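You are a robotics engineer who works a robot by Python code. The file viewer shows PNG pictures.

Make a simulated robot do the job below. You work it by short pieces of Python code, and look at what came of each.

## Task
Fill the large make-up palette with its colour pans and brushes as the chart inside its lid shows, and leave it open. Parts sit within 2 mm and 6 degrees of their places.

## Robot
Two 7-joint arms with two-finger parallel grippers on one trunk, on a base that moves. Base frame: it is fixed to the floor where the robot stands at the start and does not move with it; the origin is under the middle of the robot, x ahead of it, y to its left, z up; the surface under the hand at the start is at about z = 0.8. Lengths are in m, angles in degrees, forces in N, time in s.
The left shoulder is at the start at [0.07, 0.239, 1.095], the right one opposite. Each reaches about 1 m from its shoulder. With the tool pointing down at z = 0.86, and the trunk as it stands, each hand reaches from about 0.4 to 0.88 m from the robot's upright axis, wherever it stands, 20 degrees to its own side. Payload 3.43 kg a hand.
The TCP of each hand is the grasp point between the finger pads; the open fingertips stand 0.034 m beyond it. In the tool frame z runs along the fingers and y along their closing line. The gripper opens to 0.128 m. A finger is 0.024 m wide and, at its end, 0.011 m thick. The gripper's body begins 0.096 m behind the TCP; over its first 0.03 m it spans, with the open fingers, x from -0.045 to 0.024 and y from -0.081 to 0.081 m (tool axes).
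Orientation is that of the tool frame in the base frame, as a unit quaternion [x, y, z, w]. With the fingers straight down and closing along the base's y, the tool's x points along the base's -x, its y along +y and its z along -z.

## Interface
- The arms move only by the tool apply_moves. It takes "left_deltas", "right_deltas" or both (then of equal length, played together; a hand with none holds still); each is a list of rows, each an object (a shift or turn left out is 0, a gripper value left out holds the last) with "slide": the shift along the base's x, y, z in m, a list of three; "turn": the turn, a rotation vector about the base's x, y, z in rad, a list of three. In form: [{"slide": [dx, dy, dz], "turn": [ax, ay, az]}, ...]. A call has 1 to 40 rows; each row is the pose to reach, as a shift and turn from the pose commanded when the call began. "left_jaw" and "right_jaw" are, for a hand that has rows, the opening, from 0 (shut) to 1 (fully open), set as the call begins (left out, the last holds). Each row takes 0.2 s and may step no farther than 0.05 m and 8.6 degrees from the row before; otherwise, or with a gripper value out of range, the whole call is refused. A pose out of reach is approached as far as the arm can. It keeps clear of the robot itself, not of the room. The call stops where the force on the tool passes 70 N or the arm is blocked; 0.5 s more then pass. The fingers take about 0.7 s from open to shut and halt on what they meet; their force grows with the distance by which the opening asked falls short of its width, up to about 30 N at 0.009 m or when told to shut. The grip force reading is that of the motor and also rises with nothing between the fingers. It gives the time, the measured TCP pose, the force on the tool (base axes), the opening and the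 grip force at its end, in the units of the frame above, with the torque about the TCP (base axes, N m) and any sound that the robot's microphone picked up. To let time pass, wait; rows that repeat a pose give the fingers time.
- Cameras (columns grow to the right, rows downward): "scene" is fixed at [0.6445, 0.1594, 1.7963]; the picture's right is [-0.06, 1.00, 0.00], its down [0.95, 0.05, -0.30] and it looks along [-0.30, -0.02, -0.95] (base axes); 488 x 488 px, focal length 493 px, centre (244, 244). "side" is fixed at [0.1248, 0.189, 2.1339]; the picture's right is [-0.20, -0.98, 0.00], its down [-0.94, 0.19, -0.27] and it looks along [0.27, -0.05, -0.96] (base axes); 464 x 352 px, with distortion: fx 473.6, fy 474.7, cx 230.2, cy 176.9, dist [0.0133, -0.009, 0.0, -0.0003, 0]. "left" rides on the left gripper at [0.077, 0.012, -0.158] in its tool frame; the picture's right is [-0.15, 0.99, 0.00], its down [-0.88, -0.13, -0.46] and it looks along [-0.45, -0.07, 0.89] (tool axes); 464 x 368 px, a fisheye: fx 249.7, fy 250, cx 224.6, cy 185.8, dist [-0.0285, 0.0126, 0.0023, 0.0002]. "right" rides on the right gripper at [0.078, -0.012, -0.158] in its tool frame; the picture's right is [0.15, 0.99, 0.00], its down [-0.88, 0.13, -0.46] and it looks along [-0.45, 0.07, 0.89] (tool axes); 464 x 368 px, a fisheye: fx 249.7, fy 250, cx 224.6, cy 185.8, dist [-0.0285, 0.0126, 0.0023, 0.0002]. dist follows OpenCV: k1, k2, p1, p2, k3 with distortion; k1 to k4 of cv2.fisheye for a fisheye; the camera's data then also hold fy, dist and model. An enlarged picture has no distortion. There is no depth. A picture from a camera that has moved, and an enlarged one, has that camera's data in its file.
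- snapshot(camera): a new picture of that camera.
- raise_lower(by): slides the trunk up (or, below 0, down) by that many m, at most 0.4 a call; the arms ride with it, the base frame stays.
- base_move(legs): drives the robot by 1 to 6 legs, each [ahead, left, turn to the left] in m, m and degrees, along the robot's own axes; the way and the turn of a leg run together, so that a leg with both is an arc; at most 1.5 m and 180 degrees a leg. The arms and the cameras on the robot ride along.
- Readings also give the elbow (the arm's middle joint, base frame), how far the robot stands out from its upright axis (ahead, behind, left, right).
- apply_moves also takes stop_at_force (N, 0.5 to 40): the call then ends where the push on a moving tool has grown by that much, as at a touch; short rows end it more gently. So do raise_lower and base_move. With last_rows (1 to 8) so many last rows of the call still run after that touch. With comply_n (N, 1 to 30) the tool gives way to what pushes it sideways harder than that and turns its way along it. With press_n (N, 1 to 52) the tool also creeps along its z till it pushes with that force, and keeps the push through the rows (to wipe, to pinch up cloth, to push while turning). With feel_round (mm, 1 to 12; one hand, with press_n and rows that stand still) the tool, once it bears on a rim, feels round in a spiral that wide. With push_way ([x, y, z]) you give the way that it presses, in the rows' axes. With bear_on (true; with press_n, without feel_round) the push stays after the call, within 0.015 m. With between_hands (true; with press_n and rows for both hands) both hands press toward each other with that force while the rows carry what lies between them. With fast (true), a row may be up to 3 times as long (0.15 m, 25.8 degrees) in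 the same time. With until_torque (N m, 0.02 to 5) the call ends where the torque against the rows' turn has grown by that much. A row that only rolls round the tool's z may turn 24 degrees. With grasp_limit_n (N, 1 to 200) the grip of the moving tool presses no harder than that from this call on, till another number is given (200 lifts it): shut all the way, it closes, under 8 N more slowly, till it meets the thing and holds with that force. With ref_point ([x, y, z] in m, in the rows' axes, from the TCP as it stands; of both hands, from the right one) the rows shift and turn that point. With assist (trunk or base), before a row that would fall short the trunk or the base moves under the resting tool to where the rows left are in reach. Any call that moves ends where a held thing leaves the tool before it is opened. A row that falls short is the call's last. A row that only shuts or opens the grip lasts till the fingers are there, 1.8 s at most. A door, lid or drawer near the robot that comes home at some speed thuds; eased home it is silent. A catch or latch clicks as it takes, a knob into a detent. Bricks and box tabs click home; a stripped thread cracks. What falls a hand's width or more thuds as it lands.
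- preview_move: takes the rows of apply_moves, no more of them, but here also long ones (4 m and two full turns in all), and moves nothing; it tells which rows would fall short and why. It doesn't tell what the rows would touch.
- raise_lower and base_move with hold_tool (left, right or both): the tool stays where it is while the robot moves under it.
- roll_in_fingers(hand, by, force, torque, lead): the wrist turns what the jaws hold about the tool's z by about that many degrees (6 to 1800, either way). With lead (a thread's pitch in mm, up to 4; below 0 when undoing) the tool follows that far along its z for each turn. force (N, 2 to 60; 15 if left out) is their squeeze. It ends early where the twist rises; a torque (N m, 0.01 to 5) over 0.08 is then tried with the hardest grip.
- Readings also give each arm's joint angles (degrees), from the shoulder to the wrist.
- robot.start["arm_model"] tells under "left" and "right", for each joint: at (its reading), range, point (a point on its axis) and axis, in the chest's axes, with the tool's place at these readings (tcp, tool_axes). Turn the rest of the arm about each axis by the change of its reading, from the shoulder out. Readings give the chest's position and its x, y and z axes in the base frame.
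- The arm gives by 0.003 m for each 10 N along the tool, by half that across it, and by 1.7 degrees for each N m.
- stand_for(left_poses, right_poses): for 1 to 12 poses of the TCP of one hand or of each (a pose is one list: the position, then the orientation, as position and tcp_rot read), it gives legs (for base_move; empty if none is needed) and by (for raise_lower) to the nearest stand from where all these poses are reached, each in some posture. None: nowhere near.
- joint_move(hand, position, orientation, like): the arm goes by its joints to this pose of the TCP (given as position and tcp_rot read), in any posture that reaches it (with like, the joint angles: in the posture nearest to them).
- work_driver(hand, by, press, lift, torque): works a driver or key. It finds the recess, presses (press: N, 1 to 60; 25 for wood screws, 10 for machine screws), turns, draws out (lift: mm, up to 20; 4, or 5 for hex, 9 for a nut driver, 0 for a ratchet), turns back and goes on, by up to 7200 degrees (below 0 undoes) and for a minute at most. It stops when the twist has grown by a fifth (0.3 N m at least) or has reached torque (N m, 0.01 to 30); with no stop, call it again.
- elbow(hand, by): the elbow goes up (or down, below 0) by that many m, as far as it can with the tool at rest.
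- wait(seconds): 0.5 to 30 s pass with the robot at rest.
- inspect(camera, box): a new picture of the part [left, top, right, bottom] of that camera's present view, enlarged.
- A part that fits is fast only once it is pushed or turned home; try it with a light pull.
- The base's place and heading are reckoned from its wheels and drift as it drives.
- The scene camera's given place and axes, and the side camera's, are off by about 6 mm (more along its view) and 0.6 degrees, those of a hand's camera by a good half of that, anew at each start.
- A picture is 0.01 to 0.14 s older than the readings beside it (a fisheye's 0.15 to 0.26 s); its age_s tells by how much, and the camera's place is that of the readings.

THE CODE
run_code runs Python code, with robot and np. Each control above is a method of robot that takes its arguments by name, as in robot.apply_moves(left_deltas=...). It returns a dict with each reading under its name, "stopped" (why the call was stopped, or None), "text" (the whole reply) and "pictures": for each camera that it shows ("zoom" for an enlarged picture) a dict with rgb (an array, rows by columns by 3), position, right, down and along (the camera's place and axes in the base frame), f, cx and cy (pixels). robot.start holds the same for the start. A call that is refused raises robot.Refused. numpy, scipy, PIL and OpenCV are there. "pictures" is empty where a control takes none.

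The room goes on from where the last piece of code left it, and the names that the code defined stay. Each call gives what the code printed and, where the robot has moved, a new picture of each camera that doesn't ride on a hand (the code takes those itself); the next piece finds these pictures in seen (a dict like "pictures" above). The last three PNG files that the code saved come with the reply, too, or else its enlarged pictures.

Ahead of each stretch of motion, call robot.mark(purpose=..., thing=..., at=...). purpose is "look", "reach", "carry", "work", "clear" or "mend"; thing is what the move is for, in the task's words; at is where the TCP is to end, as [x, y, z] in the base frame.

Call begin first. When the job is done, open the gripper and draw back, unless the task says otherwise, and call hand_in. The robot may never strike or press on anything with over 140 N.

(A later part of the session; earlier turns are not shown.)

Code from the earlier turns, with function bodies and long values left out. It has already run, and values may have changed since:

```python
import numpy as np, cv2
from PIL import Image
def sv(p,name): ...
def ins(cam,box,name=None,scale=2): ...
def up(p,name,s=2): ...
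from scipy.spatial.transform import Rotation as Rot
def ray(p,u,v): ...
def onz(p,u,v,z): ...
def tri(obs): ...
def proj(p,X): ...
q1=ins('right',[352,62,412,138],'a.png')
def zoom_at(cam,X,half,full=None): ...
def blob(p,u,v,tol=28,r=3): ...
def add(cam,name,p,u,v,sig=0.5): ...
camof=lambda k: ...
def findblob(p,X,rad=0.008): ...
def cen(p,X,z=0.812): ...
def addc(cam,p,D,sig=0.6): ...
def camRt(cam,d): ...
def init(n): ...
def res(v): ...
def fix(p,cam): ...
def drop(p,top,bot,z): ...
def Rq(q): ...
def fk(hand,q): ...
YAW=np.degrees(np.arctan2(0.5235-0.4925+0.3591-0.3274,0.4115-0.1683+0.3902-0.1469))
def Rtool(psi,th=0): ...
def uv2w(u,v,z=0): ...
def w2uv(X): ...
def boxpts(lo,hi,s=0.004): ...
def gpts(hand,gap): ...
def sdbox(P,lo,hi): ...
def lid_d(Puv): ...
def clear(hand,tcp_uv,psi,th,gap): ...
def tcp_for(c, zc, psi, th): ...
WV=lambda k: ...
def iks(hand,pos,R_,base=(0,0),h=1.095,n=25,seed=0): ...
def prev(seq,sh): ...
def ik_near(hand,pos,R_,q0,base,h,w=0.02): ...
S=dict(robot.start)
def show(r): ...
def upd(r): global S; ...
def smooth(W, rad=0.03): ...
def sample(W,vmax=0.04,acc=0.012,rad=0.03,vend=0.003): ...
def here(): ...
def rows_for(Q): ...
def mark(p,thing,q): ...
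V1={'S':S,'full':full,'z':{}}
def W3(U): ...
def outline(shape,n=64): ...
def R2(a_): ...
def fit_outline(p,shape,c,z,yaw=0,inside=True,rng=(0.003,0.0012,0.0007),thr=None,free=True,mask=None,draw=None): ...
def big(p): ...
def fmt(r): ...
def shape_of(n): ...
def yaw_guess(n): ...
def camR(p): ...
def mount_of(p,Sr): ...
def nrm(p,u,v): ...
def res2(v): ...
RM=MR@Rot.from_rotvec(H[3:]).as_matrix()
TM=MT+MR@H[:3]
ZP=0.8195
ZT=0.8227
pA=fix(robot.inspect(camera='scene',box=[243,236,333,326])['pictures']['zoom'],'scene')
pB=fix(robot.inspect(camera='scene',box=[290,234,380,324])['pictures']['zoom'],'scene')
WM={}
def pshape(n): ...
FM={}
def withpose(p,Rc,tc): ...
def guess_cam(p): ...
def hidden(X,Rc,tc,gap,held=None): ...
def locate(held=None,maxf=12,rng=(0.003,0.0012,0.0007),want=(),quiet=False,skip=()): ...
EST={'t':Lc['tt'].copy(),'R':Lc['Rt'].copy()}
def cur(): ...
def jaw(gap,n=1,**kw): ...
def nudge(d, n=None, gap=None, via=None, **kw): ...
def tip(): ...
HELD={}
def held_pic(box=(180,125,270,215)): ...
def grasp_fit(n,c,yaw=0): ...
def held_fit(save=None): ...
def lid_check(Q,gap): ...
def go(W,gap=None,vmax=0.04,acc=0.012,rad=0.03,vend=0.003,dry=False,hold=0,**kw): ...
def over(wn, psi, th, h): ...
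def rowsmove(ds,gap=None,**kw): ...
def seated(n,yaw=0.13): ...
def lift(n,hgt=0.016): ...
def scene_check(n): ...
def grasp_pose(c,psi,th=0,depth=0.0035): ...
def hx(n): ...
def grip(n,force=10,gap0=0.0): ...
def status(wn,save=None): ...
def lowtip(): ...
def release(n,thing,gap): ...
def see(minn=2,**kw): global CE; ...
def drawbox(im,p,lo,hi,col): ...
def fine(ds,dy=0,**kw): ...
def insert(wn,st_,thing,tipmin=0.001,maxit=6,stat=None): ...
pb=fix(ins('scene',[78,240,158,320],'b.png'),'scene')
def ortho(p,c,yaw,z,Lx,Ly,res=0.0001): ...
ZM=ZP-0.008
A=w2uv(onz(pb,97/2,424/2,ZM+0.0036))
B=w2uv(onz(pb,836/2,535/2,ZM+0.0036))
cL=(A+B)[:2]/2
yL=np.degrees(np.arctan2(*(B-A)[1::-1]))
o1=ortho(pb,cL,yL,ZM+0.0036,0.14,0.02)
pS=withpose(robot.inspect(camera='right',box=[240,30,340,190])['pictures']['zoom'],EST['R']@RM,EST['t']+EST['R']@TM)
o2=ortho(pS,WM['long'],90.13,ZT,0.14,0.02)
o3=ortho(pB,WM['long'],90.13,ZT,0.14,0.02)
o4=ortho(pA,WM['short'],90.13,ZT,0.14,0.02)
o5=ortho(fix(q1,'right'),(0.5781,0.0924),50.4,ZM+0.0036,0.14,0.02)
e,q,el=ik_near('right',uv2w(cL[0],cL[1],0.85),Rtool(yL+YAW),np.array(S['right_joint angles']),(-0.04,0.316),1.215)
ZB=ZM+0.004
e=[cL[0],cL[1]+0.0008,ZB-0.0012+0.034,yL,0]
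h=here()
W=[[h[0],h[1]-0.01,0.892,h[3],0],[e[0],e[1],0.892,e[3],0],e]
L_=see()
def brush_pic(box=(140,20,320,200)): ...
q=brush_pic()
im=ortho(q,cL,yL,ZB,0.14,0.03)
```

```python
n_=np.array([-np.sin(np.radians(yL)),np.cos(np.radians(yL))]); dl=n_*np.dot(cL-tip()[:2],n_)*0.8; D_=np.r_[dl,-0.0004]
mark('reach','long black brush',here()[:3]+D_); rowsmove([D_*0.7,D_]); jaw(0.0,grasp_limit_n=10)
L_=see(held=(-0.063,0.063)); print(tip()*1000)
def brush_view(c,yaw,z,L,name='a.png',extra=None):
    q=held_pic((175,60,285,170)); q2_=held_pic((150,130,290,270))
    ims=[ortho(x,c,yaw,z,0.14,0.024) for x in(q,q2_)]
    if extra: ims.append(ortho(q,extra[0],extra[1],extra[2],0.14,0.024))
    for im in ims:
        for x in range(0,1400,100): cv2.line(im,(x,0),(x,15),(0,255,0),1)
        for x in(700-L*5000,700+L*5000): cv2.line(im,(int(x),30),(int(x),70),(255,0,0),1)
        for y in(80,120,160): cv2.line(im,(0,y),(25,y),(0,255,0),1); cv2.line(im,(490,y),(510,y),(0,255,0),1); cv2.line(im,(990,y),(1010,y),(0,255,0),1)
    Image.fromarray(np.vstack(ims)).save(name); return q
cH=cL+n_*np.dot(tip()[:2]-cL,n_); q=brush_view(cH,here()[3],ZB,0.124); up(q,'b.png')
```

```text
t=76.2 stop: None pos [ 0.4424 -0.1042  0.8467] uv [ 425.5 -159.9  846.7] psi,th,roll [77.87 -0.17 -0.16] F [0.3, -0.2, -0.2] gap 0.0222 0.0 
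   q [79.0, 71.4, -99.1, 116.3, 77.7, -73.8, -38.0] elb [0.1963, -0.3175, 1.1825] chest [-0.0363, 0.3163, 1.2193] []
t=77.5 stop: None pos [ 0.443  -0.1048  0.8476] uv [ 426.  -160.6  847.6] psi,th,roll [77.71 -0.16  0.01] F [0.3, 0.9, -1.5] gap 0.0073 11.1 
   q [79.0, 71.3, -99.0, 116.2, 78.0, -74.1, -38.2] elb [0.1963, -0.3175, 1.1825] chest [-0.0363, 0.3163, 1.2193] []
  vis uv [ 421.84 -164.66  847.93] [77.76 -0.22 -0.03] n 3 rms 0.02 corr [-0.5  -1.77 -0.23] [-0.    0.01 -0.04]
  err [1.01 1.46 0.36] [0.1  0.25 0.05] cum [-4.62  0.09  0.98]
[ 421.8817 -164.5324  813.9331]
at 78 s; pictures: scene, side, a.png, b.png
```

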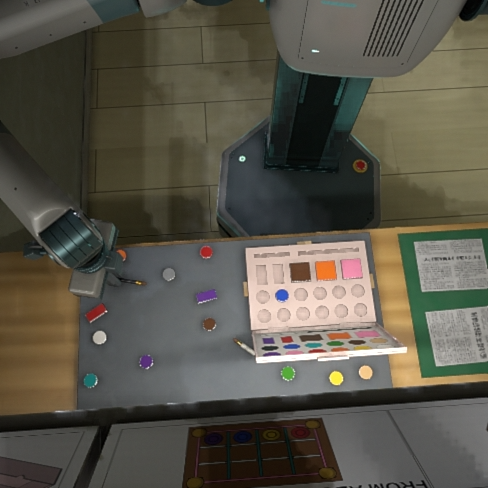

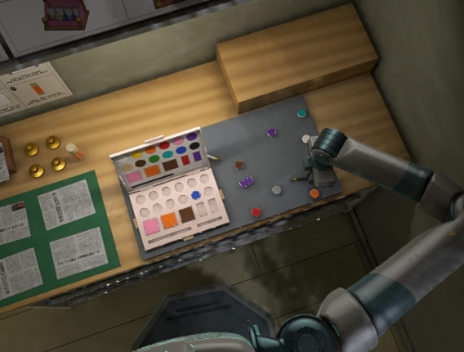

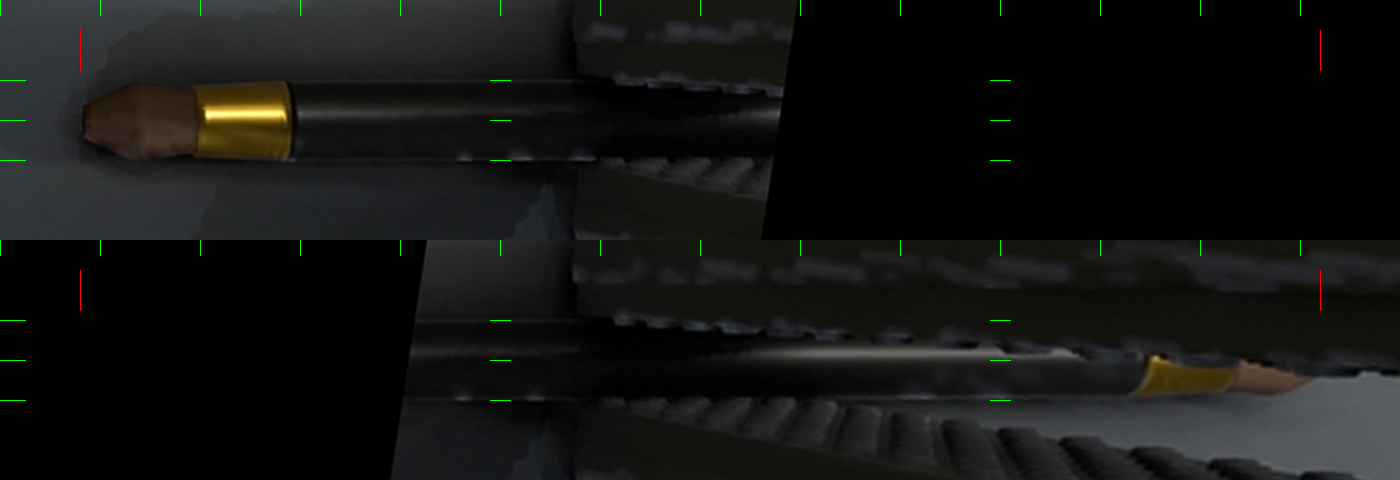

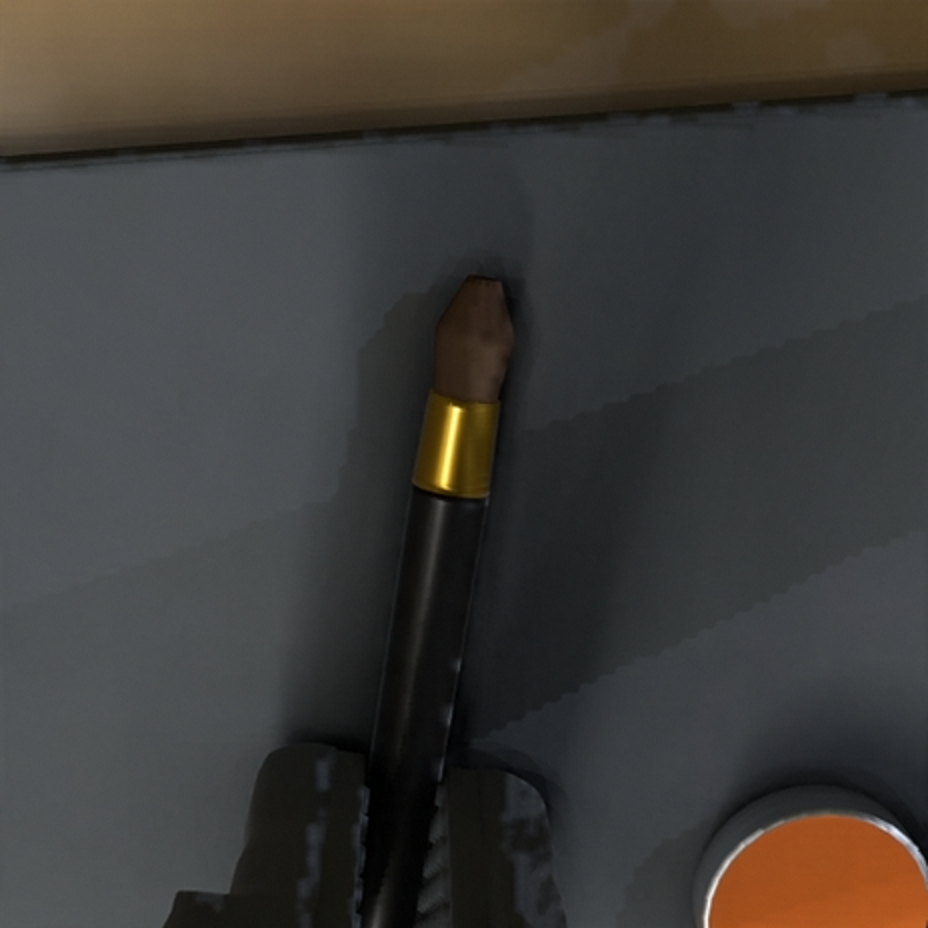

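```python
def set_brush(n,c,yaw,L):
    ax=uv2w(np.cos(np.radians(yaw)),np.sin(np.radians(yaw)),0)
    HELD.clear(); HELD.update(n=n,T=EST['R'].T@(uv2w(c[0],c[1],ZB)-EST['t']),A=EST['R'].T@ax,L=L); print(HELD)
def bpose():
    X=w2uv(EST['t']+EST['R']@HELD['T']); A=w2uv(EST['R']@HELD['A']); return X,np.degrees(np.arctan2(A[1],A[0])),np.degrees(np.arcsin(A[2]))
def bstatus(wn,save='a.png'):
    see(held=(-0.063,0.063)); X,yw,pt=bpose(); d=WM[wn]-X[:2]; dy=(90.13-yw+90)%180-90; b=X[2]-0.004-ZT
    brush_view(X[:2],yw,X[2],HELD['L'],save,extra=(X[:2],yw,ZT))
    print('  >> to slot',(d*1000).round(2),'yaw %.2f pitch %.2f bottom %.2f tip %.2f'%(dy,pt,b*1000,lowtip()*1000)); return d,dy,b
h=here(); a_=np.array([np.cos(np.radians(h[3])),np.sin(np.radians(h[3]))])
set_brush('long',cH+0.0004*a_+0.0001*n_,h[3],0.1242)
e=list(np.r_[WM['long'],ZT+0.0025+0.004]-Rtool(90.13,0)@HELD['T'])+[90.13,0]; e[0]-=0.001; e[1]-=0.001
W=[[h[0],h[1],0.888,h[3],0],[e[0],e[1],0.886,e[3],0],e]
mark('carry','long black brush',e); go(W,rad=0.025,vend=0.0006,hold=1)
st_=bstatus('long')
```

```text
{'n': 'long', 'T': array([-0.0003,  0.0001,  0.0324]), 'A': array([-1.    ,  0.    ,  0.0039]), 'L': 0.1242}
  rows 18 lid clearance [125.2 126.9]
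t=82.2 stop: None pos [0.3597 0.318  0.8614] uv [397.4 269.4 861.4] psi,th,roll [89.87  0.08  0.09] F [-0.5, 0.3, 0.8] gap 0.0073 10.6 
   q [78.6, 15.7, -99.5, 124.5, 73.8, -86.0, 13.1] elb [0.4459, -0.0067, 1.1308] chest [-0.0341, 0.317, 1.2195] []
  vis uv [395.17 267.69 861.76] [89.82  0.06  0.15] n 12 rms 0.07 corr [-0.62  1.38  0.06] [ 0.03 -0.02 -0.09]
  err [2.83 0.23 0.13] [-0.08  0.14 -0.31] cum [-1.79  0.32  1.11]
  >> to slot [-1.75  0.81] yaw 0.31 pitch -0.29 bottom 2.63 tip 5.05
at 82 s; pictures: scene, side, a.png
```

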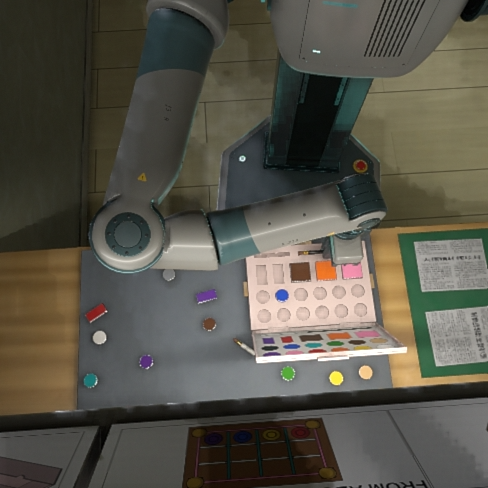

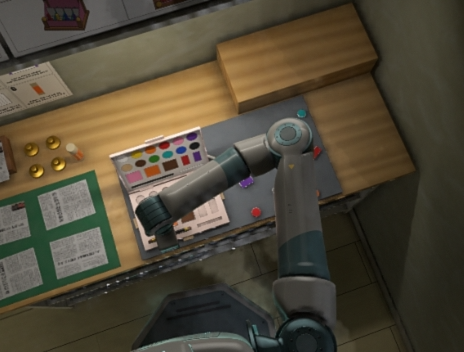

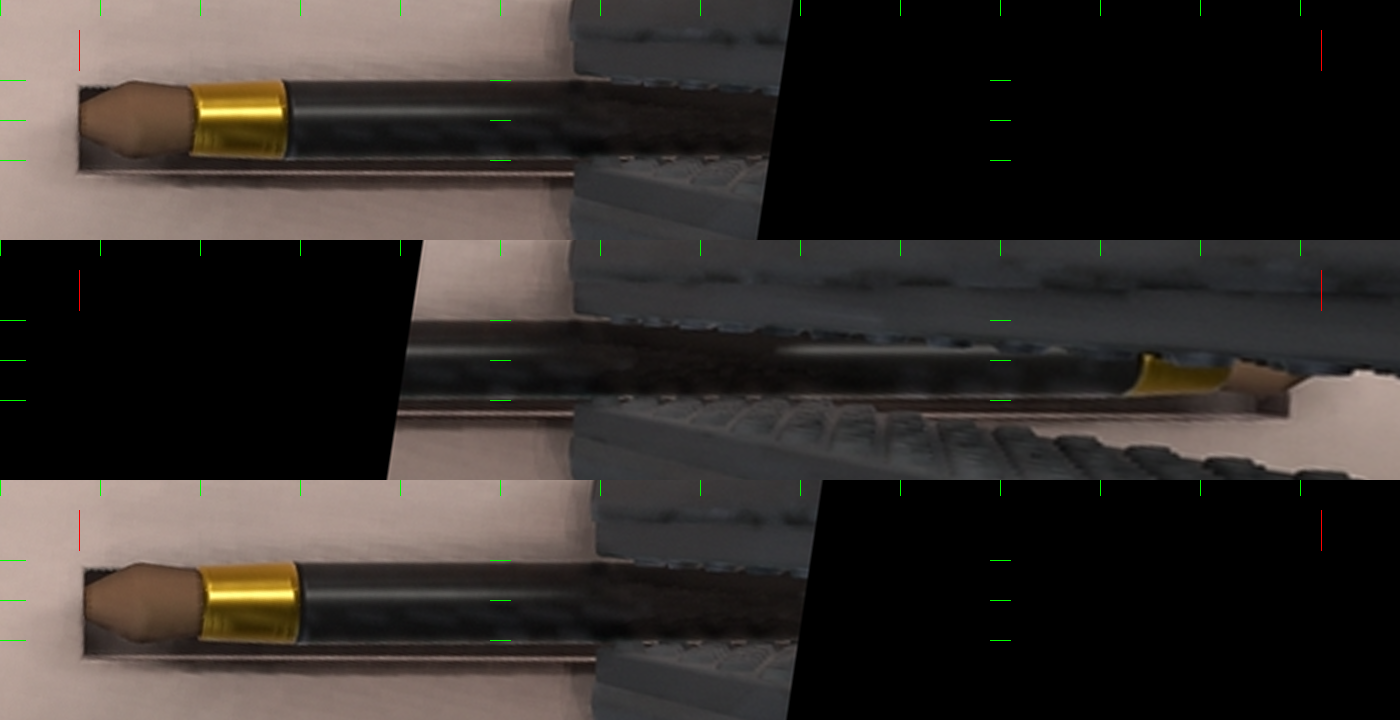

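```python
ok=insert('long',st_,'long black brush',tipmin=0.0003,stat=bstatus,maxit=4); print(ok)
```

```text
move [-1.22  0.56 -1.23]  F [0.5, -0.6, -1.1] gap 0.0073
  vis uv [393.01 267.84 861.32] [90.32  0.17  0.19] n 12 rms 0.07 corr [0.01 1.41 0.34] [ 0.05 -0.01 -0.14]
  err [-0.93 -0.42  0.79] [-0.11  0.03  0.19] cum [-2.72 -0.1   1.9 ]
  >> to slot [0.44 0.72] yaw -0.19 pitch -0.39 bottom 2.19 tip 4.59
  move [-0.03  0.51 -4.29]  F [0.4, -0.2, 0.3] gap 0.0073
  vis uv [393.11 268.52 857.43] [90.33  0.09  0.2 ] n 12 rms 0.08 corr [ 1.   -0.07 -0.35] [ 0.01 -0.01 -0.16]
  err [0.13 0.16 0.39] [0.08 0.02 0.01] cum [-2.59  0.07  2.29]
  >> to slot [0.34 0.  ] yaw -0.20 pitch -0.31 bottom -1.71 tip 0.71
  IN, bottom -1.71 tip 0.71
True
at 85 s; pictures: scene, side, a.png
```

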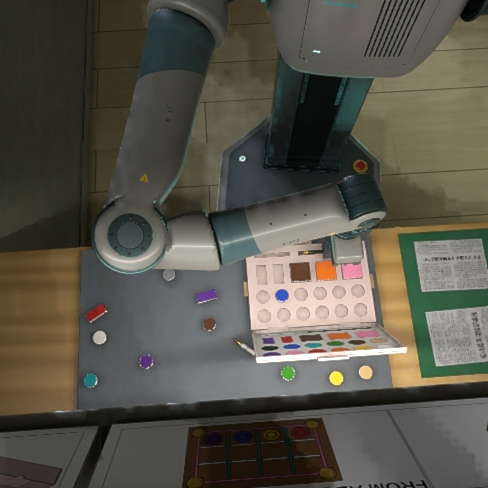

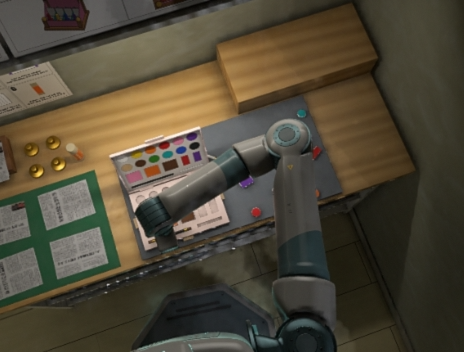

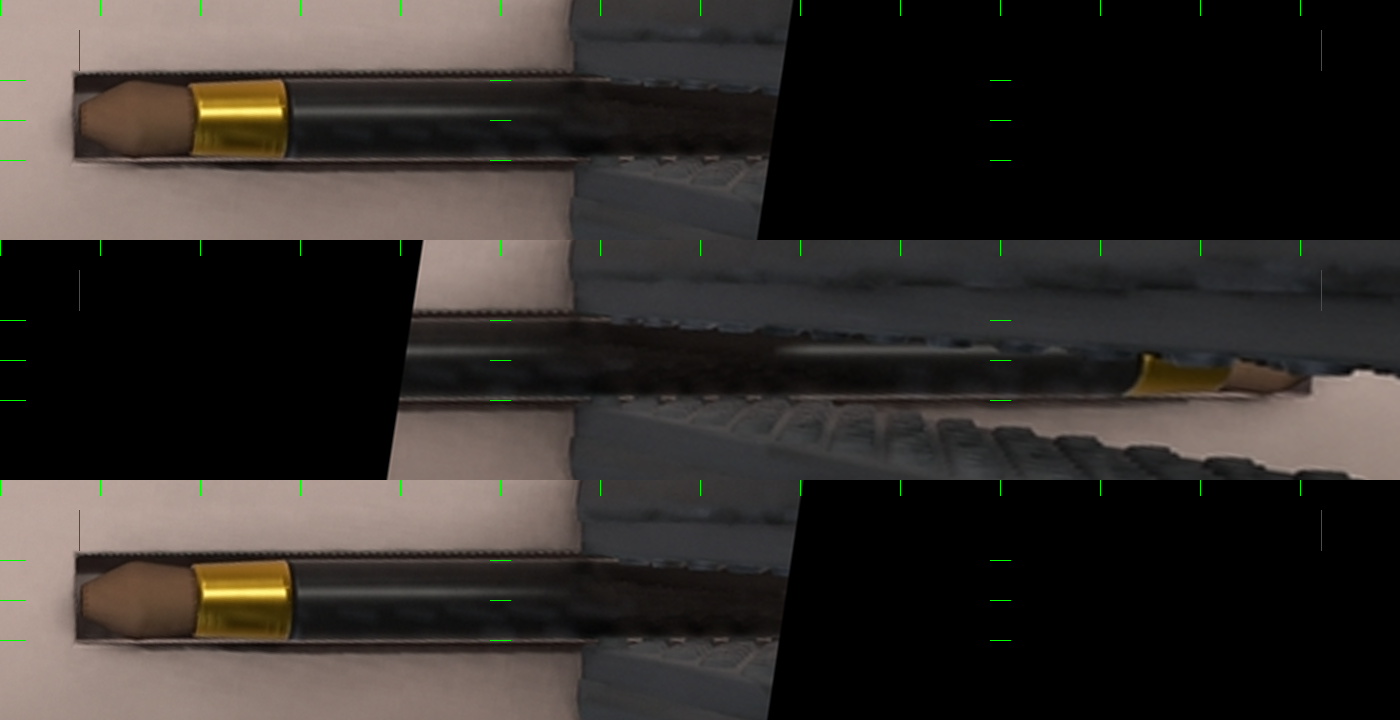

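```python
mark('clear','long black brush',here()); jaw(0.012); see(held=(-0.063,0.063))
brush_view(WM['long'],90.13,ZT-0.001,0.1242,'a.png')
cS=np.array([0.5781,0.0924])+R2(50.4)@[0.0005,-0.00035]; yS=51.7
psc=fix(robot.inspect(camera='scene',box=[205,310,285,390])['pictures']['zoom'],'scene')
im=ortho(psc,cS,yS,ZB,0.1,0.024)
for x in(140,500,860): cv2.line(im,(x,0),(x,60),(0,255,0),1)
for y in(80,120,160): cv2.line(im,(0,y),(100,y),(0,255,0),1); cv2.line(im,(490,y),(510,y),(0,255,0),1)
Image.fromarray(im).save('b.png')
aS=np.array([np.cos(np.radians(yS)),np.sin(np.radians(yS))])
for off in(0,0.006,0.012):
    for th in(0,-5,-8,-12,-16,-20,-25):
        R_=Rtool(yS,th); t=np.r_[cS-off*aS,0]-R_@[0,0,0.034]; t[2]=ZB-0.002-min((R_@[s*0.012,0,0.034])[2] for s in(1,-1))
        print(off,th,np.round(np.array(clear('right',t-[0.0007,0.0005,0.0005],yS,th,0.018))*1000,1),end=' | ')
    print()
```

```text
t=85.2 stop: None pos [0.3578 0.3202 0.8559] uv [395.8 271.8 855.9] psi,th,roll [90.52  0.14  0.33] F [-0.2, -0.4, -0.5] gap 0.0121 0.0 
   q [78.2, 15.4, -99.9, 124.3, 73.3, -85.9, 12.8] elb [0.443, -0.0065, 1.1303] chest [-0.0341, 0.317, 1.2195] []
  vis uv [392.88 268.06 856.89] [90.33  0.12  0.27] n 12 rms 0.07 corr [ 0.67 -0.22 -0.98] [ 0.01 -0.01 -0.16]
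  err [-0.23 -0.46 -0.54] [-0.04  0.07  0.  ] cum [-2.82 -0.39  1.76]
0 0 [-4.5 -4.4] | 0 -5 [-4.4 -4.5] | 0 -8 [-4.5 -3.5] | 0 -12 [-4.3  0.1] | 0 -16 [-4.1  9.2] | 0 -20 [-3.5 18.7] | 0 -25 [-3.4 30.4] | 
0.006 0 [-4.5 -4.1] | 0.006 -5 [-4.5 -4.2] | 0.006 -8 [-4.1 -2.8] | 0.006 -12 [-3.7  5.3] | 0.006 -16 [-3.6 15. ] | 0.006 -20 [-1.6 24.6] | 0.006 -25 [-0.4 36.2] | 
0.012 0 [-4.4 -4.5] | 0.012 -5 [-3.9 -4.2] | 0.012 -8 [-2.8  1.4] | 0.012 -12 [-0.8 11.1] | 0.012 -16 [ 0.3 20.8] | 0.012 -20 [ 0.7 30.4] | 0.012 -25 [ 1.1 42.1] |
at 85 s; pictures: scene, side, a.png, b.png
```

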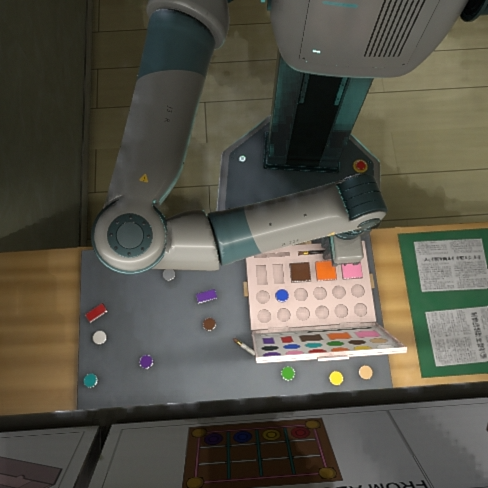

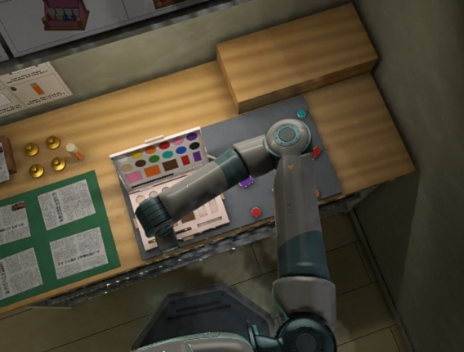

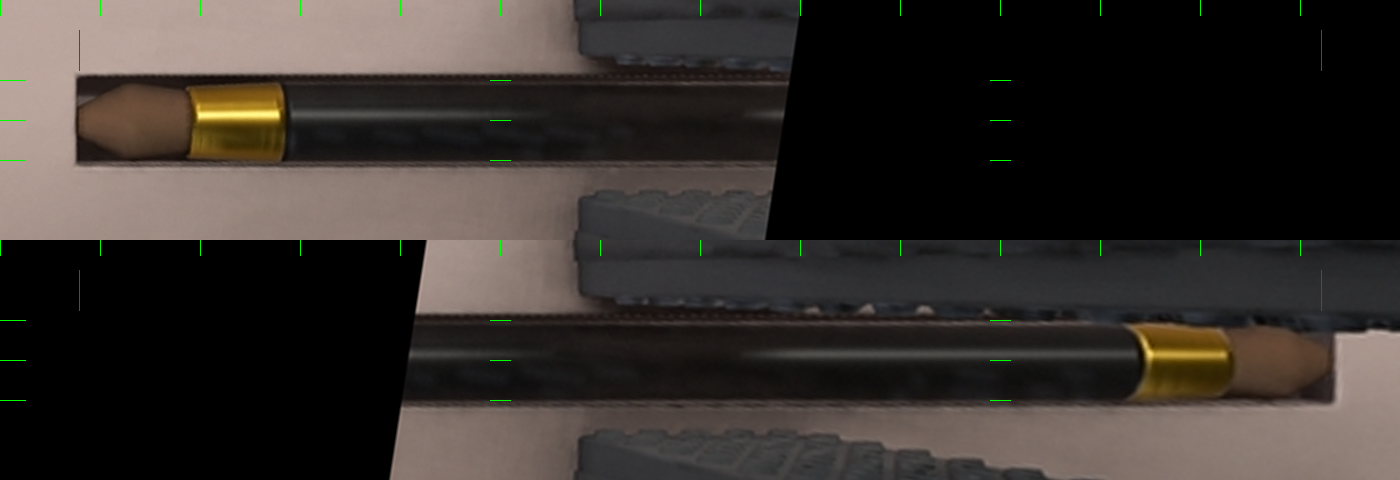

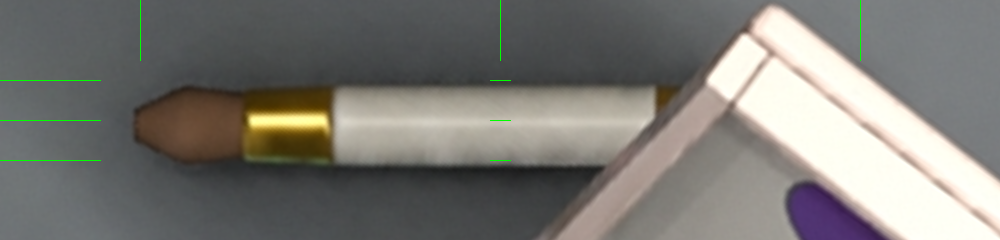

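```python
cS=cS+R2(yS)@[-0.0006,0.0005]; print(cS)
def clearR(t,R_,gap):
    F,B=gpts('right',gap); t=t-[0.0007,0.0005,0.0005]; return lid_d(F@R_.T+t).min(),lid_d(B@R_.T+t).min(),(F@R_.T+t)[:,2].min()+0.0005-ZM
for flip in(0,1):
  for rho in(0,5):
    print('flip',flip,'roll',rho)
    for off in(0.012,0.016,0.02,0.024,0.028):
        o=[]
        for th in(0,-3,-6,-10,-15):
            R_=Rot.from_euler('ZYX',[yS,th,rho],degrees=True).as_matrix()@Rtool(180*flip)
            t=np.r_[cS-off*aS,ZB]-R_@[0,0,0.034-0.0018+0.012*np.tan(np.radians(abs(th)))]
            o.append(tuple(int(round(x*1000)) for x in clearR(t,R_,0.015)))
        print('  ',off,o)
```

```text
[0.5779 0.0924]
flip 0 roll 0
   0.012 [(-4, -4, 2), (-4, -4, 2), (-3, -2, 2), (-1, 7, 2), (1, 19, 2)]
   0.016 [(-4, -4, 2), (-2, -4, 2), (-1, 1, 2), (1, 11, 2), (3, 23, 2)]
   0.02 [(-1, -4, 2), (0, -2, 2), (2, 5, 2), (5, 15, 2), (5, 27, 2)]
   0.024 [(2, -4, 2), (4, 2, 2), (6, 9, 2), (7, 19, 2), (7, 31, 2)]
   0.028 [(6, -1, 2), (8, 5, 2), (9, 13, 2), (10, 22, 2), (10, 35, 2)]
flip 0 roll 5
   0.012 [(-4, -4, 1), (-4, -4, 1), (-3, -2, 1), (-1, 7, 1), (2, 19, 1)]
   0.016 [(-3, -4, 1), (-1, -4, 1), (0, 1, 1), (3, 11, 1), (5, 23, 1)]
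   0.02 [(0, -4, 1), (2, -1, 1), (4, 5, 1), (6, 15, 1), (6, 27, 1)]
   0.024 [(4, -4, 1), (5, 2, 1), (7, 9, 1), (8, 18, 1), (8, 31, 1)]
   0.028 [(7, -1, 1), (9, 5, 1), (10, 13, 1), (10, 22, 1), (10, 35, 1)]
flip 1 roll 0
   0.012 [(-4, 2, 2), (-4, 9, 2), (-3, 16, 2), (-1, 25, 2), (1, 37, 2)]
   0.016 [(-4, 6, 2), (-2, 13, 2), (-1, 20, 2), (1, 29, 2), (3, 41, 2)]
   0.02 [(-1, 10, 2), (0, 17, 2), (2, 24, 2), (5, 33, 2), (5, 42, 2)]
   0.024 [(2, 13, 2), (4, 20, 2), (6, 27, 2), (7, 35, 2), (7, 43, 2)]
   0.028 [(6, 17, 2), (8, 24, 2), (9, 29, 2), (10, 36, 2), (10, 44, 2)]
flip 1 roll 5
   0.012 [(-4, 2, 1), (-4, 9, 1), (-3, 16, 1), (-1, 25, 1), (2, 37, 1)]
   0.016 [(-3, 6, 1), (-1, 13, 1), (0, 20, 1), (3, 29, 1), (5, 38, 1)]
   0.02 [(0, 10, 1), (2, 17, 1), (4, 24, 1), (6, 31, 1), (6, 39, 1)]
   0.024 [(4, 13, 1), (5, 20, 1), (7, 26, 1), (8, 32, 1), (8, 40, 1)]
   0.028 [(7, 17, 1), (9, 23, 1), (10, 27, 1), (10, 33, 1), (10, 41, 1)]
at 85 s; pictures: none, as the robot has not moved
```

```python
def sb_pose(off,dz,th=-7):
    R_=Rtool(yS,th); t=np.r_[cS-off*aS,0]-R_@[0,0,0.034]; t[2]=ZB-0.0027+dz-min((R_@[s*0.012,0,0.034])[2] for s in(1,-1)); return list(t)+[yS,th]
print(clearR(np.array(sb_pose(0.022,0)[:3]),Rtool(yS,-7),0.015),clearR(np.array(sb_pose(0.03,0.012)[:3]),Rtool(yS,-7),0.015))
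lift('long black brush'); e=sb_pose(0.030,0.012); h=here()
W=[[h[0],h[1]-0.01,0.892,h[3],0],[0.43,0.07,0.895,65,-4],[0.535,0.04,0.885,yS,-7],e]
mark('reach','short white brush',e); go(W,gap=0.015,rad=0.028,vend=0.0008)
L_=see(); print(list(L_['fits']),tip()*1000); up(L_['full'],'b.png'); brush_view(cS,yS,ZB,0.072)
```

```text
(np.float64(0.004592042676366232), np.float64(0.00905182957288453), np.float64(0.0012999999999999678)) (np.float64(0.010329075911568966), np.float64(0.019858841518314626), np.float64(0.013299999999999979))
t=86.4 stop: None pos [0.3578 0.3202 0.8725] uv [395.8 271.8 872.5] psi,th,roll [90.52  0.15  0.17] F [-0.2, -0.4, -0.9] gap 0.0121 0.0 
   q [79.5, 15.4, -98.6, 125.0, 75.2, -86.7, 13.1] elb [0.4452, -0.0064, 1.1393] chest [-0.0342, 0.317, 1.2195] []
  rows 13 lid clearance [10.3 19.9]
t=89.2 stop: None pos [0.5455 0.14   0.8596] uv [558.9  69.1 859.6] psi,th,roll [51.85 -6.83 -0.05] F [0.0, -0.2, 0.4] gap 0.0155 0.1 
   q [78.5, 40.9, -93.6, 107.0, 77.1, -75.1, 8.3] elb [0.3706, -0.1808, 1.1498] chest [-0.0348, 0.3181, 1.218] []
  vis uv [555.65  62.81 861.51] [51.74 -6.79 -0.15] n 10 rms 0.25 corr [-0.61 -4.12  2.72] [-0.03 -0.07 -0.14]
  err [-1.11 -2.79  1.5 ] [-0.26 -0.02  0.02] cum [-3.93 -3.18  3.26]
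['w_purple', 'w_pink', 'w_black', 's_blue', 'w_teal', 'p_brown', 'p_purpleR', 'w_purpleR', 'w_redR', 's_brownS'] [558.2093  65.911  827.7498]
at 89 s; pictures: scene, side, b.png, a.png
```

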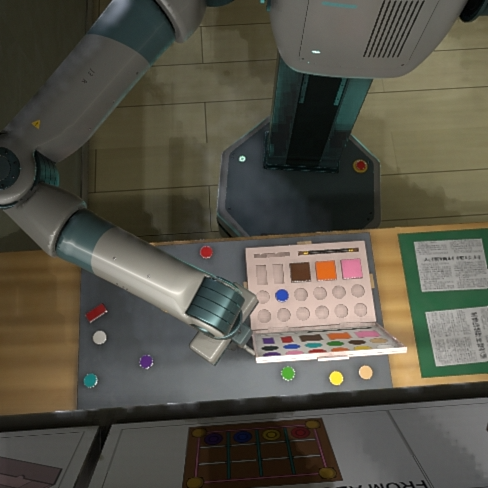

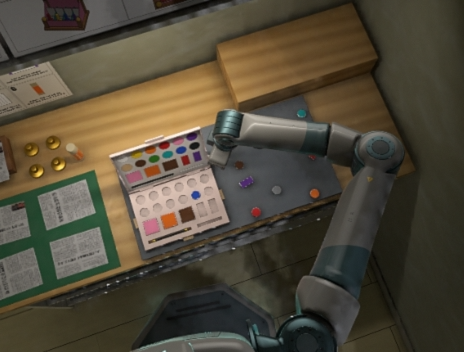

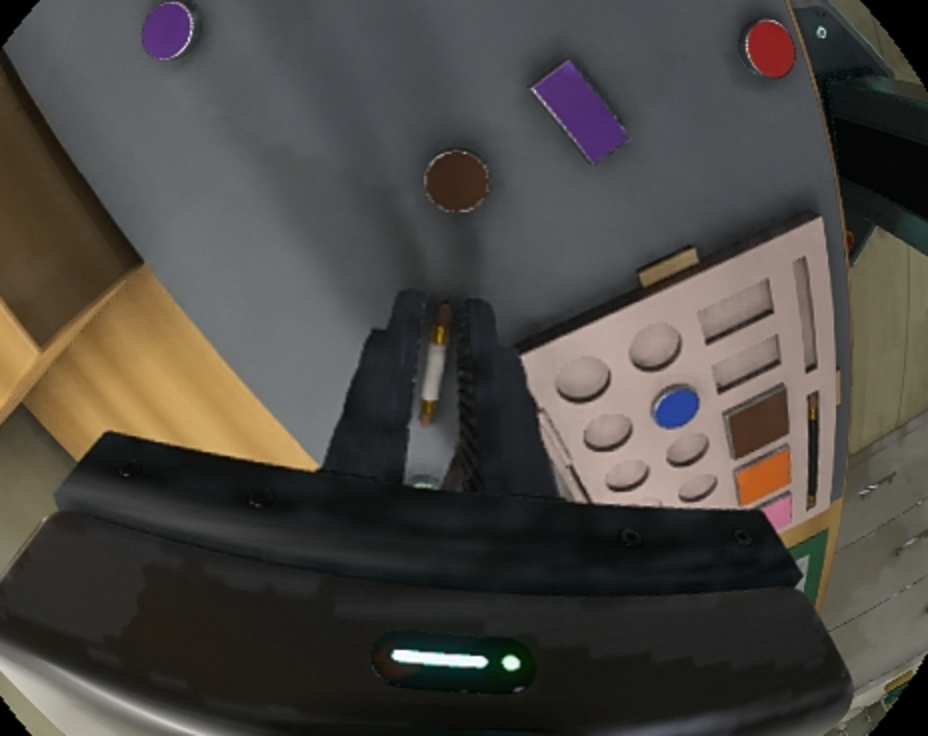

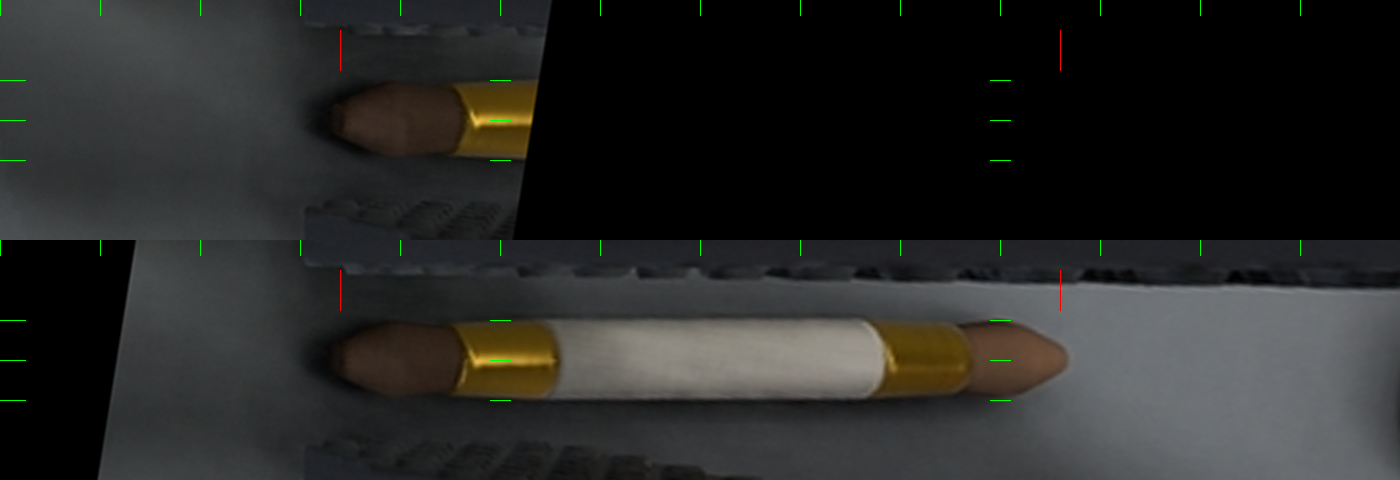

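```python
for n,r in L_['fits'].items(): print(n,fmt(r),((r['c']-FM[n]['c'])*1000).round(2))
cS=cS-0.00025*aS
e=np.array(sb_pose(0.0225,0.0002)); D_=e[:3]-here()[:3]; D_[:2]-=np.array([0.0003,0.0008]); print(D_*1000)
mark('reach','short white brush',e); nudge(D_,via=[D_[0],D_[1],-0.005],vmax=0.006,vend=0.0008)
L_=see(); print(tip()*1000,'low corner over mat',(lowtip()+ZT-ZM)*1000,clearR(here()[:3],Rtool(*here()[3:]),0.0155)); brush_view(cS,yS,ZB,0.072)
```

```text
w_purple c=[516.85 127.81] yaw=0.17 grow=-0.04 n=64 rms=0.07 [-0.03 -0.1 ]
w_pink c=[516.78 165.82] yaw=0.12 grow=-0.07 n=64 rms=0.07 [-0.   -0.16]
w_black c=[478.77 127.77] yaw=0.13 grow=-0.09 n=64 rms=0.05 [-0.03 -0.09]
s_blue c=[478.64 166.82] yaw=-0.00 grow=0.11 n=58 rms=0.08 [-0.25  0.58]
w_teal c=[478.69 203.74] yaw=0.11 grow=-0.09 n=64 rms=0.07 [ 0.09 -0.2 ]
p_brown c=[524.72  19.22] yaw=-0.01 grow=-0.06 n=64 rms=0.04 [ 0.03 -0.01]
p_purpleR c=[468.84  16.26] yaw=-77.94 grow=-0.03 n=55 rms=0.06 [0.02 0.05]
w_purpleR c=[433.73 128.81] yaw=-0.03 grow=-0.01 n=63 rms=0.09 [0.08 0.03]
w_redR c=[433.72 162.69] yaw=0.06 grow=0.03 n=64 rms=0.07 [ 0.15 -0.09]
s_brownS c=[432.86 207.72] yaw=0.05 grow=0.31 n=62 rms=0.11 [-0.56  0.51]
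[  5.306    7.6841 -13.3023]
t=90.3 stop: None pos [0.5498 0.1492 0.8478] uv [564.4  77.7 847.8] psi,th,roll [51.85 -6.93 -0.11] F [-0.9, 0.1, 0.1] gap 0.0155 0.0 
   q [77.5, 39.4, -93.8, 105.5, 76.0, -74.4, 8.6] elb [0.3764, -0.1669, 1.1374] chest [-0.0348, 0.3181, 1.218] []
  vis uv [562.6   73.4  848.48] [51.8  -6.9  -0.33] n 10 rms 0.25 corr [ 1.19 -0.23  0.36] [-0.02 -0.14 -0.14]
  err [1.64 2.91 0.27] [ 0.01 -0.21  0.03] cum [-2.29 -0.28  3.53]
[565.2759  76.4928 814.7276] low corner over mat 1.786211350154554 (np.float64(0.003119726631877033), np.float64(0.007253248362117077), np.float64(0.0017856522895515203))
at 90 s; pictures: scene, side, a.png
```

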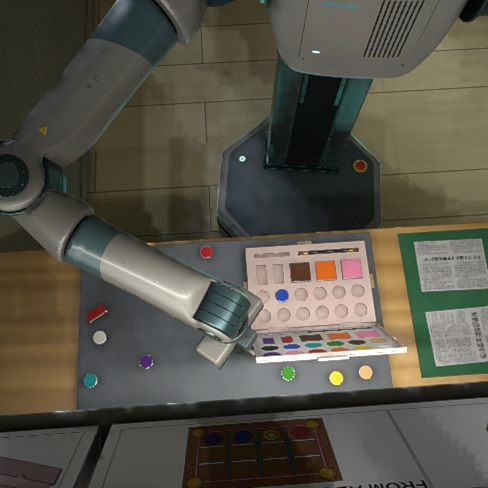

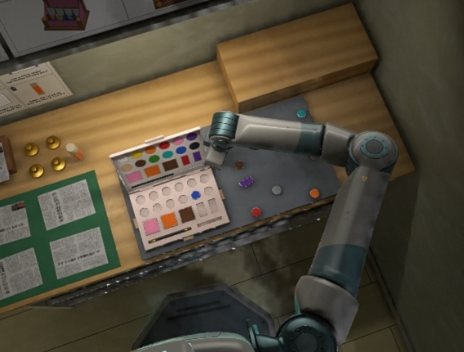

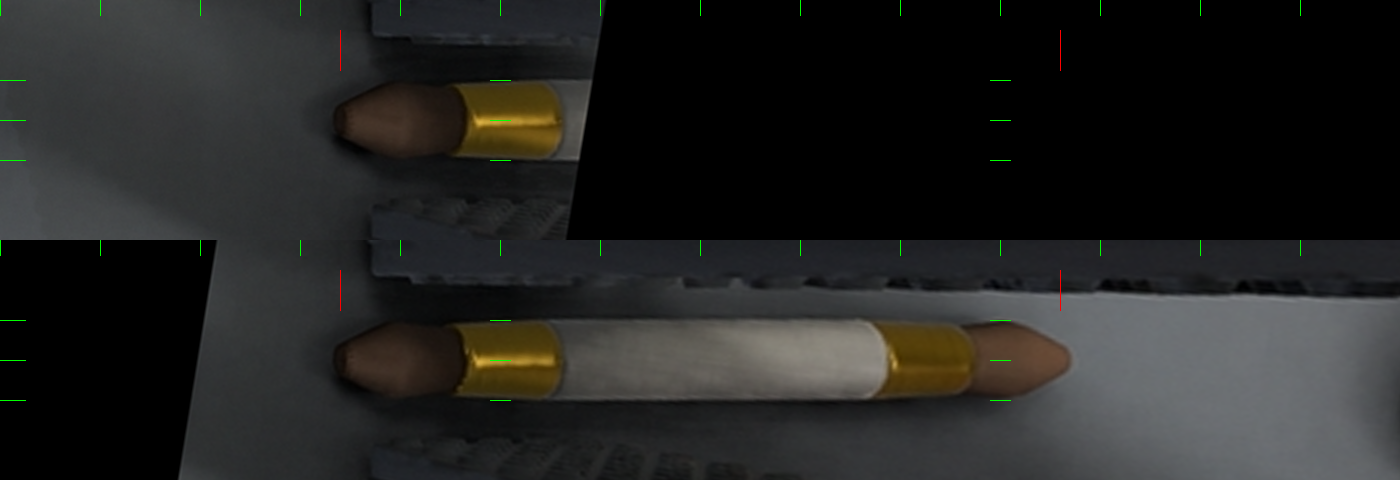

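```python
jaw(0.0,grasp_limit_n=12)
L_=see(skip=('s_blue','s_brownS','s_orangeS','s_pinkS')); print(tip()*1000,'low corner over mat',(lowtip()+ZT-ZM)*1000)
h=here(); nS=np.array([-aS[1],aS[0]]); cH=cS+nS*np.dot(tip()[:2]-cS,nS); brush_view(cH,h[3],ZB,0.072)
q=held_pic((315,130,405,240)); up(q,'b.png')
for n in('blue','brownS'):
    for z in(0.8259,0.8267,0.8275):
        r=fit_outline(q,pshape(n),FM['s_'+n]['c'],z,0.1,rng=(0.002,0.001,0.0007)); print(n,z,fmt(r),((r['c']-FM['s_'+n]['c'])*1000).round(2))
pw=fix(V1['z']['wells'],'right'); print(drop(pw,(452,229),(431,220),ZT),drop(pw,(684,273),(661,263),ZT))
```

```text
t=91.1 stop: None pos [0.5505 0.1504 0.8465] uv [565.2  78.8 846.5] psi,th,roll [51.85 -6.83 -0.05] F [-0.2, 0.3, 0.2] gap 0.0071 25.9 
   q [77.4, 39.4, -93.8, 105.4, 76.1, -74.5, 8.4] elb [0.3752, -0.1693, 1.1387] chest [-0.0349, 0.3181, 1.218] []
  vis uv [562.49  72.87 846.55] [51.8  -6.83 -0.23] n 8 rms 0.08 corr [-0.4  -0.31 -0.56] [ 0.03 -0.05 -0.1 ]
  err [-0.11 -0.54 -1.93] [-0.01  0.12  0.02] cum [-2.4  -0.81  1.6 ]
[565.0932  75.9617 812.7915] low corner over mat -0.13501655402625712
blue 0.8259 c=[478.61 166.83] yaw=0.09 grow=0.11 n=62 rms=0.09 [-0.28  0.59]
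blue 0.8267 c=[478.76 166.01] yaw=0.06 grow=0.05 n=62 rms=0.09 [-0.13 -0.23]
blue 0.8275 c=[478.91 165.2 ] yaw=0.07 grow=-0.00 n=62 rms=0.08 [ 0.02 -1.04]
brownS 0.8259 c=[432.77 207.79] yaw=0.17 grow=0.34 n=61 rms=0.10 [-0.66  0.59]
brownS 0.8267 c=[433.14 206.78] yaw=0.13 grow=0.25 n=61 rms=0.10 [-0.29 -0.42]
brownS 0.8275 c=[433.5  205.78] yaw=0.14 grow=0.16 n=61 rms=0.10 [ 0.08 -1.42]
(array([0.432 , 0.1952, 0.8227]), np.float64(4.179464273826761)) (array([0.4275, 0.2292, 0.8227]), np.float64(4.093360353018993))
at 91 s; pictures: scene, side, a.png, b.png
```

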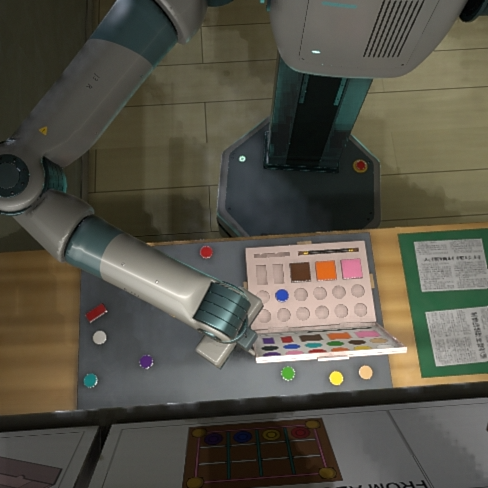

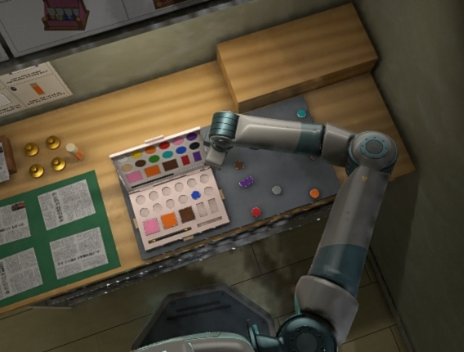

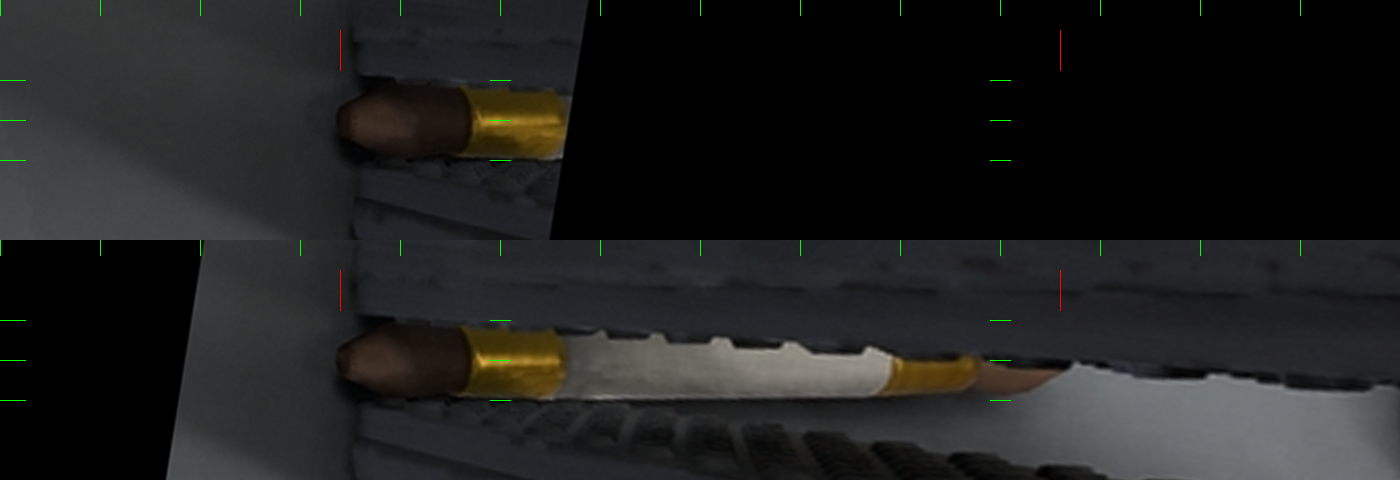

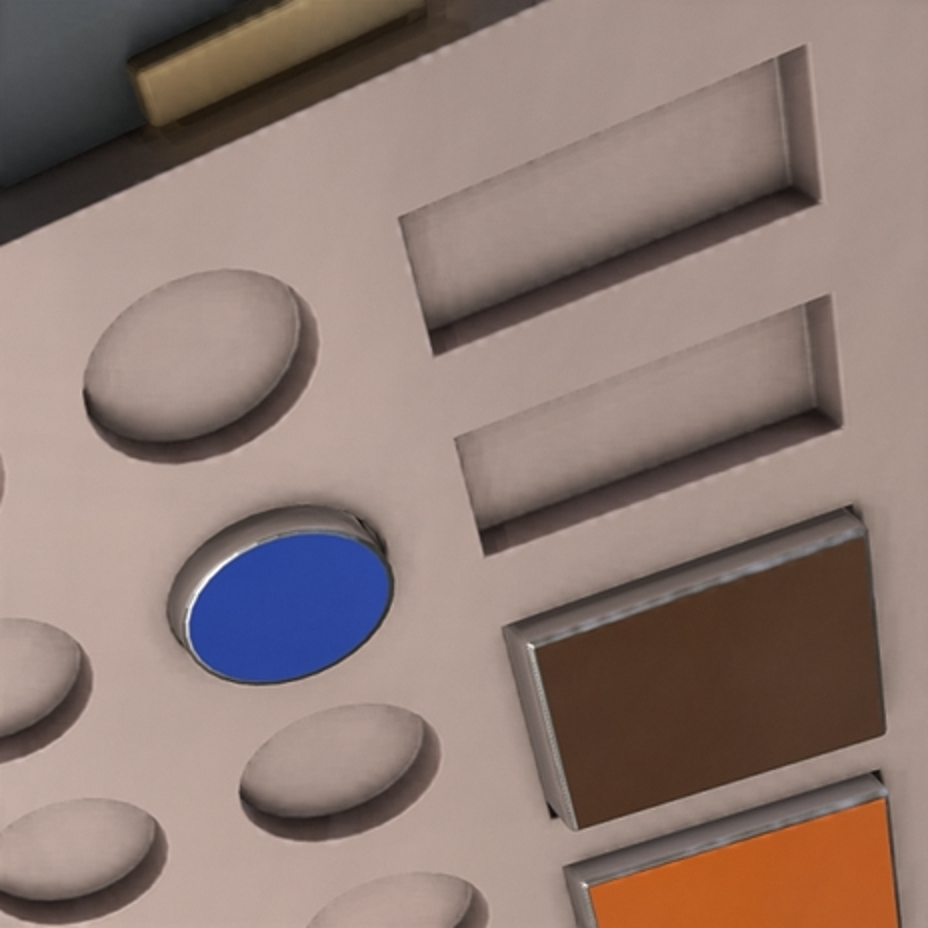

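```python
ZS=0.8265
for n,dv in(('blue',(-1,0)),('brownS',(-1,0)),('pinkS',(-0.8,0)),('orangeS',(0,-1))): FM['s_'+n]['z']=ZS; FM['s_'+n]['c']=FM['s_'+n]['c']+0.00023*np.array(dv)
set_brush('short',cH+0.0003*aS+0.00015*nS,h[3],0.072)
def held_clear(Q,pts): return round(1000*min(lid_d(pts@Rtool(q[3],q[4]).T+q[:3]).min() for q in Q),1)
bp=HELD['T']+np.linspace(-0.036,0.036,19)[:,None]*HELD['A']
th=h[4]+1.5; R_=Rtool(90.13,th); print('pitch',np.degrees(np.arcsin((R_@HELD['A'])[2])))
e=list(np.r_[WM['short'],ZT+0.003+0.004]-R_@HELD['T'])+[90.13,th]; e[0]-=0.0003; e[1]-=0.0005
W=[[h[0]-0.005,h[1]-0.007,h[2]+0.014,h[3],h[4]],[0.535,0.022,0.886,h[3],h[4]],[0.46,0.025,0.889,65,h[4]],[e[0],e[1],0.884,e[3],th],e]
Q=sample([h]+W,0.04,0.008,0.025,0.0006); print(held_clear(Q,bp),lid_check(np.vstack([h,Q]),0.007))
mark('carry','short white brush',e); go(W,rad=0.025,acc=0.008,vend=0.0006,hold=1)
st_=bstatus('short')
```

```text
{'n': 'short', 'T': array([-0.0211,  0.0001,  0.0338]), 'A': array([-0.9929,  0.0005,  0.1189]), 'L': 0.072}
pitch -1.4999468722101768
22.7 [6.  8.7]
  rows 15 lid clearance [6.  8.7]
t=94.2 stop: None pos [0.3737 0.1833 0.859 ] uv [394.1 134.  859. ] psi,th,roll [90.12 -5.37  0.14] F [-0.5, -0.5, -0.5] gap 0.007 25.2 
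   q [77.7, 40.4, -98.8, 133.3, 71.8, -79.0, -2.9] elb [0.3662, -0.1774, 1.1372] chest [-0.0358, 0.3167, 1.2162] []
  vis uv [391.46 129.26 860.26] [89.99 -5.34  0.03] n 6 rms 0.08 corr [-1.13  1.    0.98] [-0.01 -0.01 -0.13]
  err [-1.92  1.22 -1.13] [ 0.01  0.04 -0.13] cum [-4.32  0.41  0.47]
  >> to slot [ 2.19 -0.73] yaw 0.10 pitch -1.49 bottom 1.87 tip 2.59
at 94 s; pictures: scene, side, a.png
```

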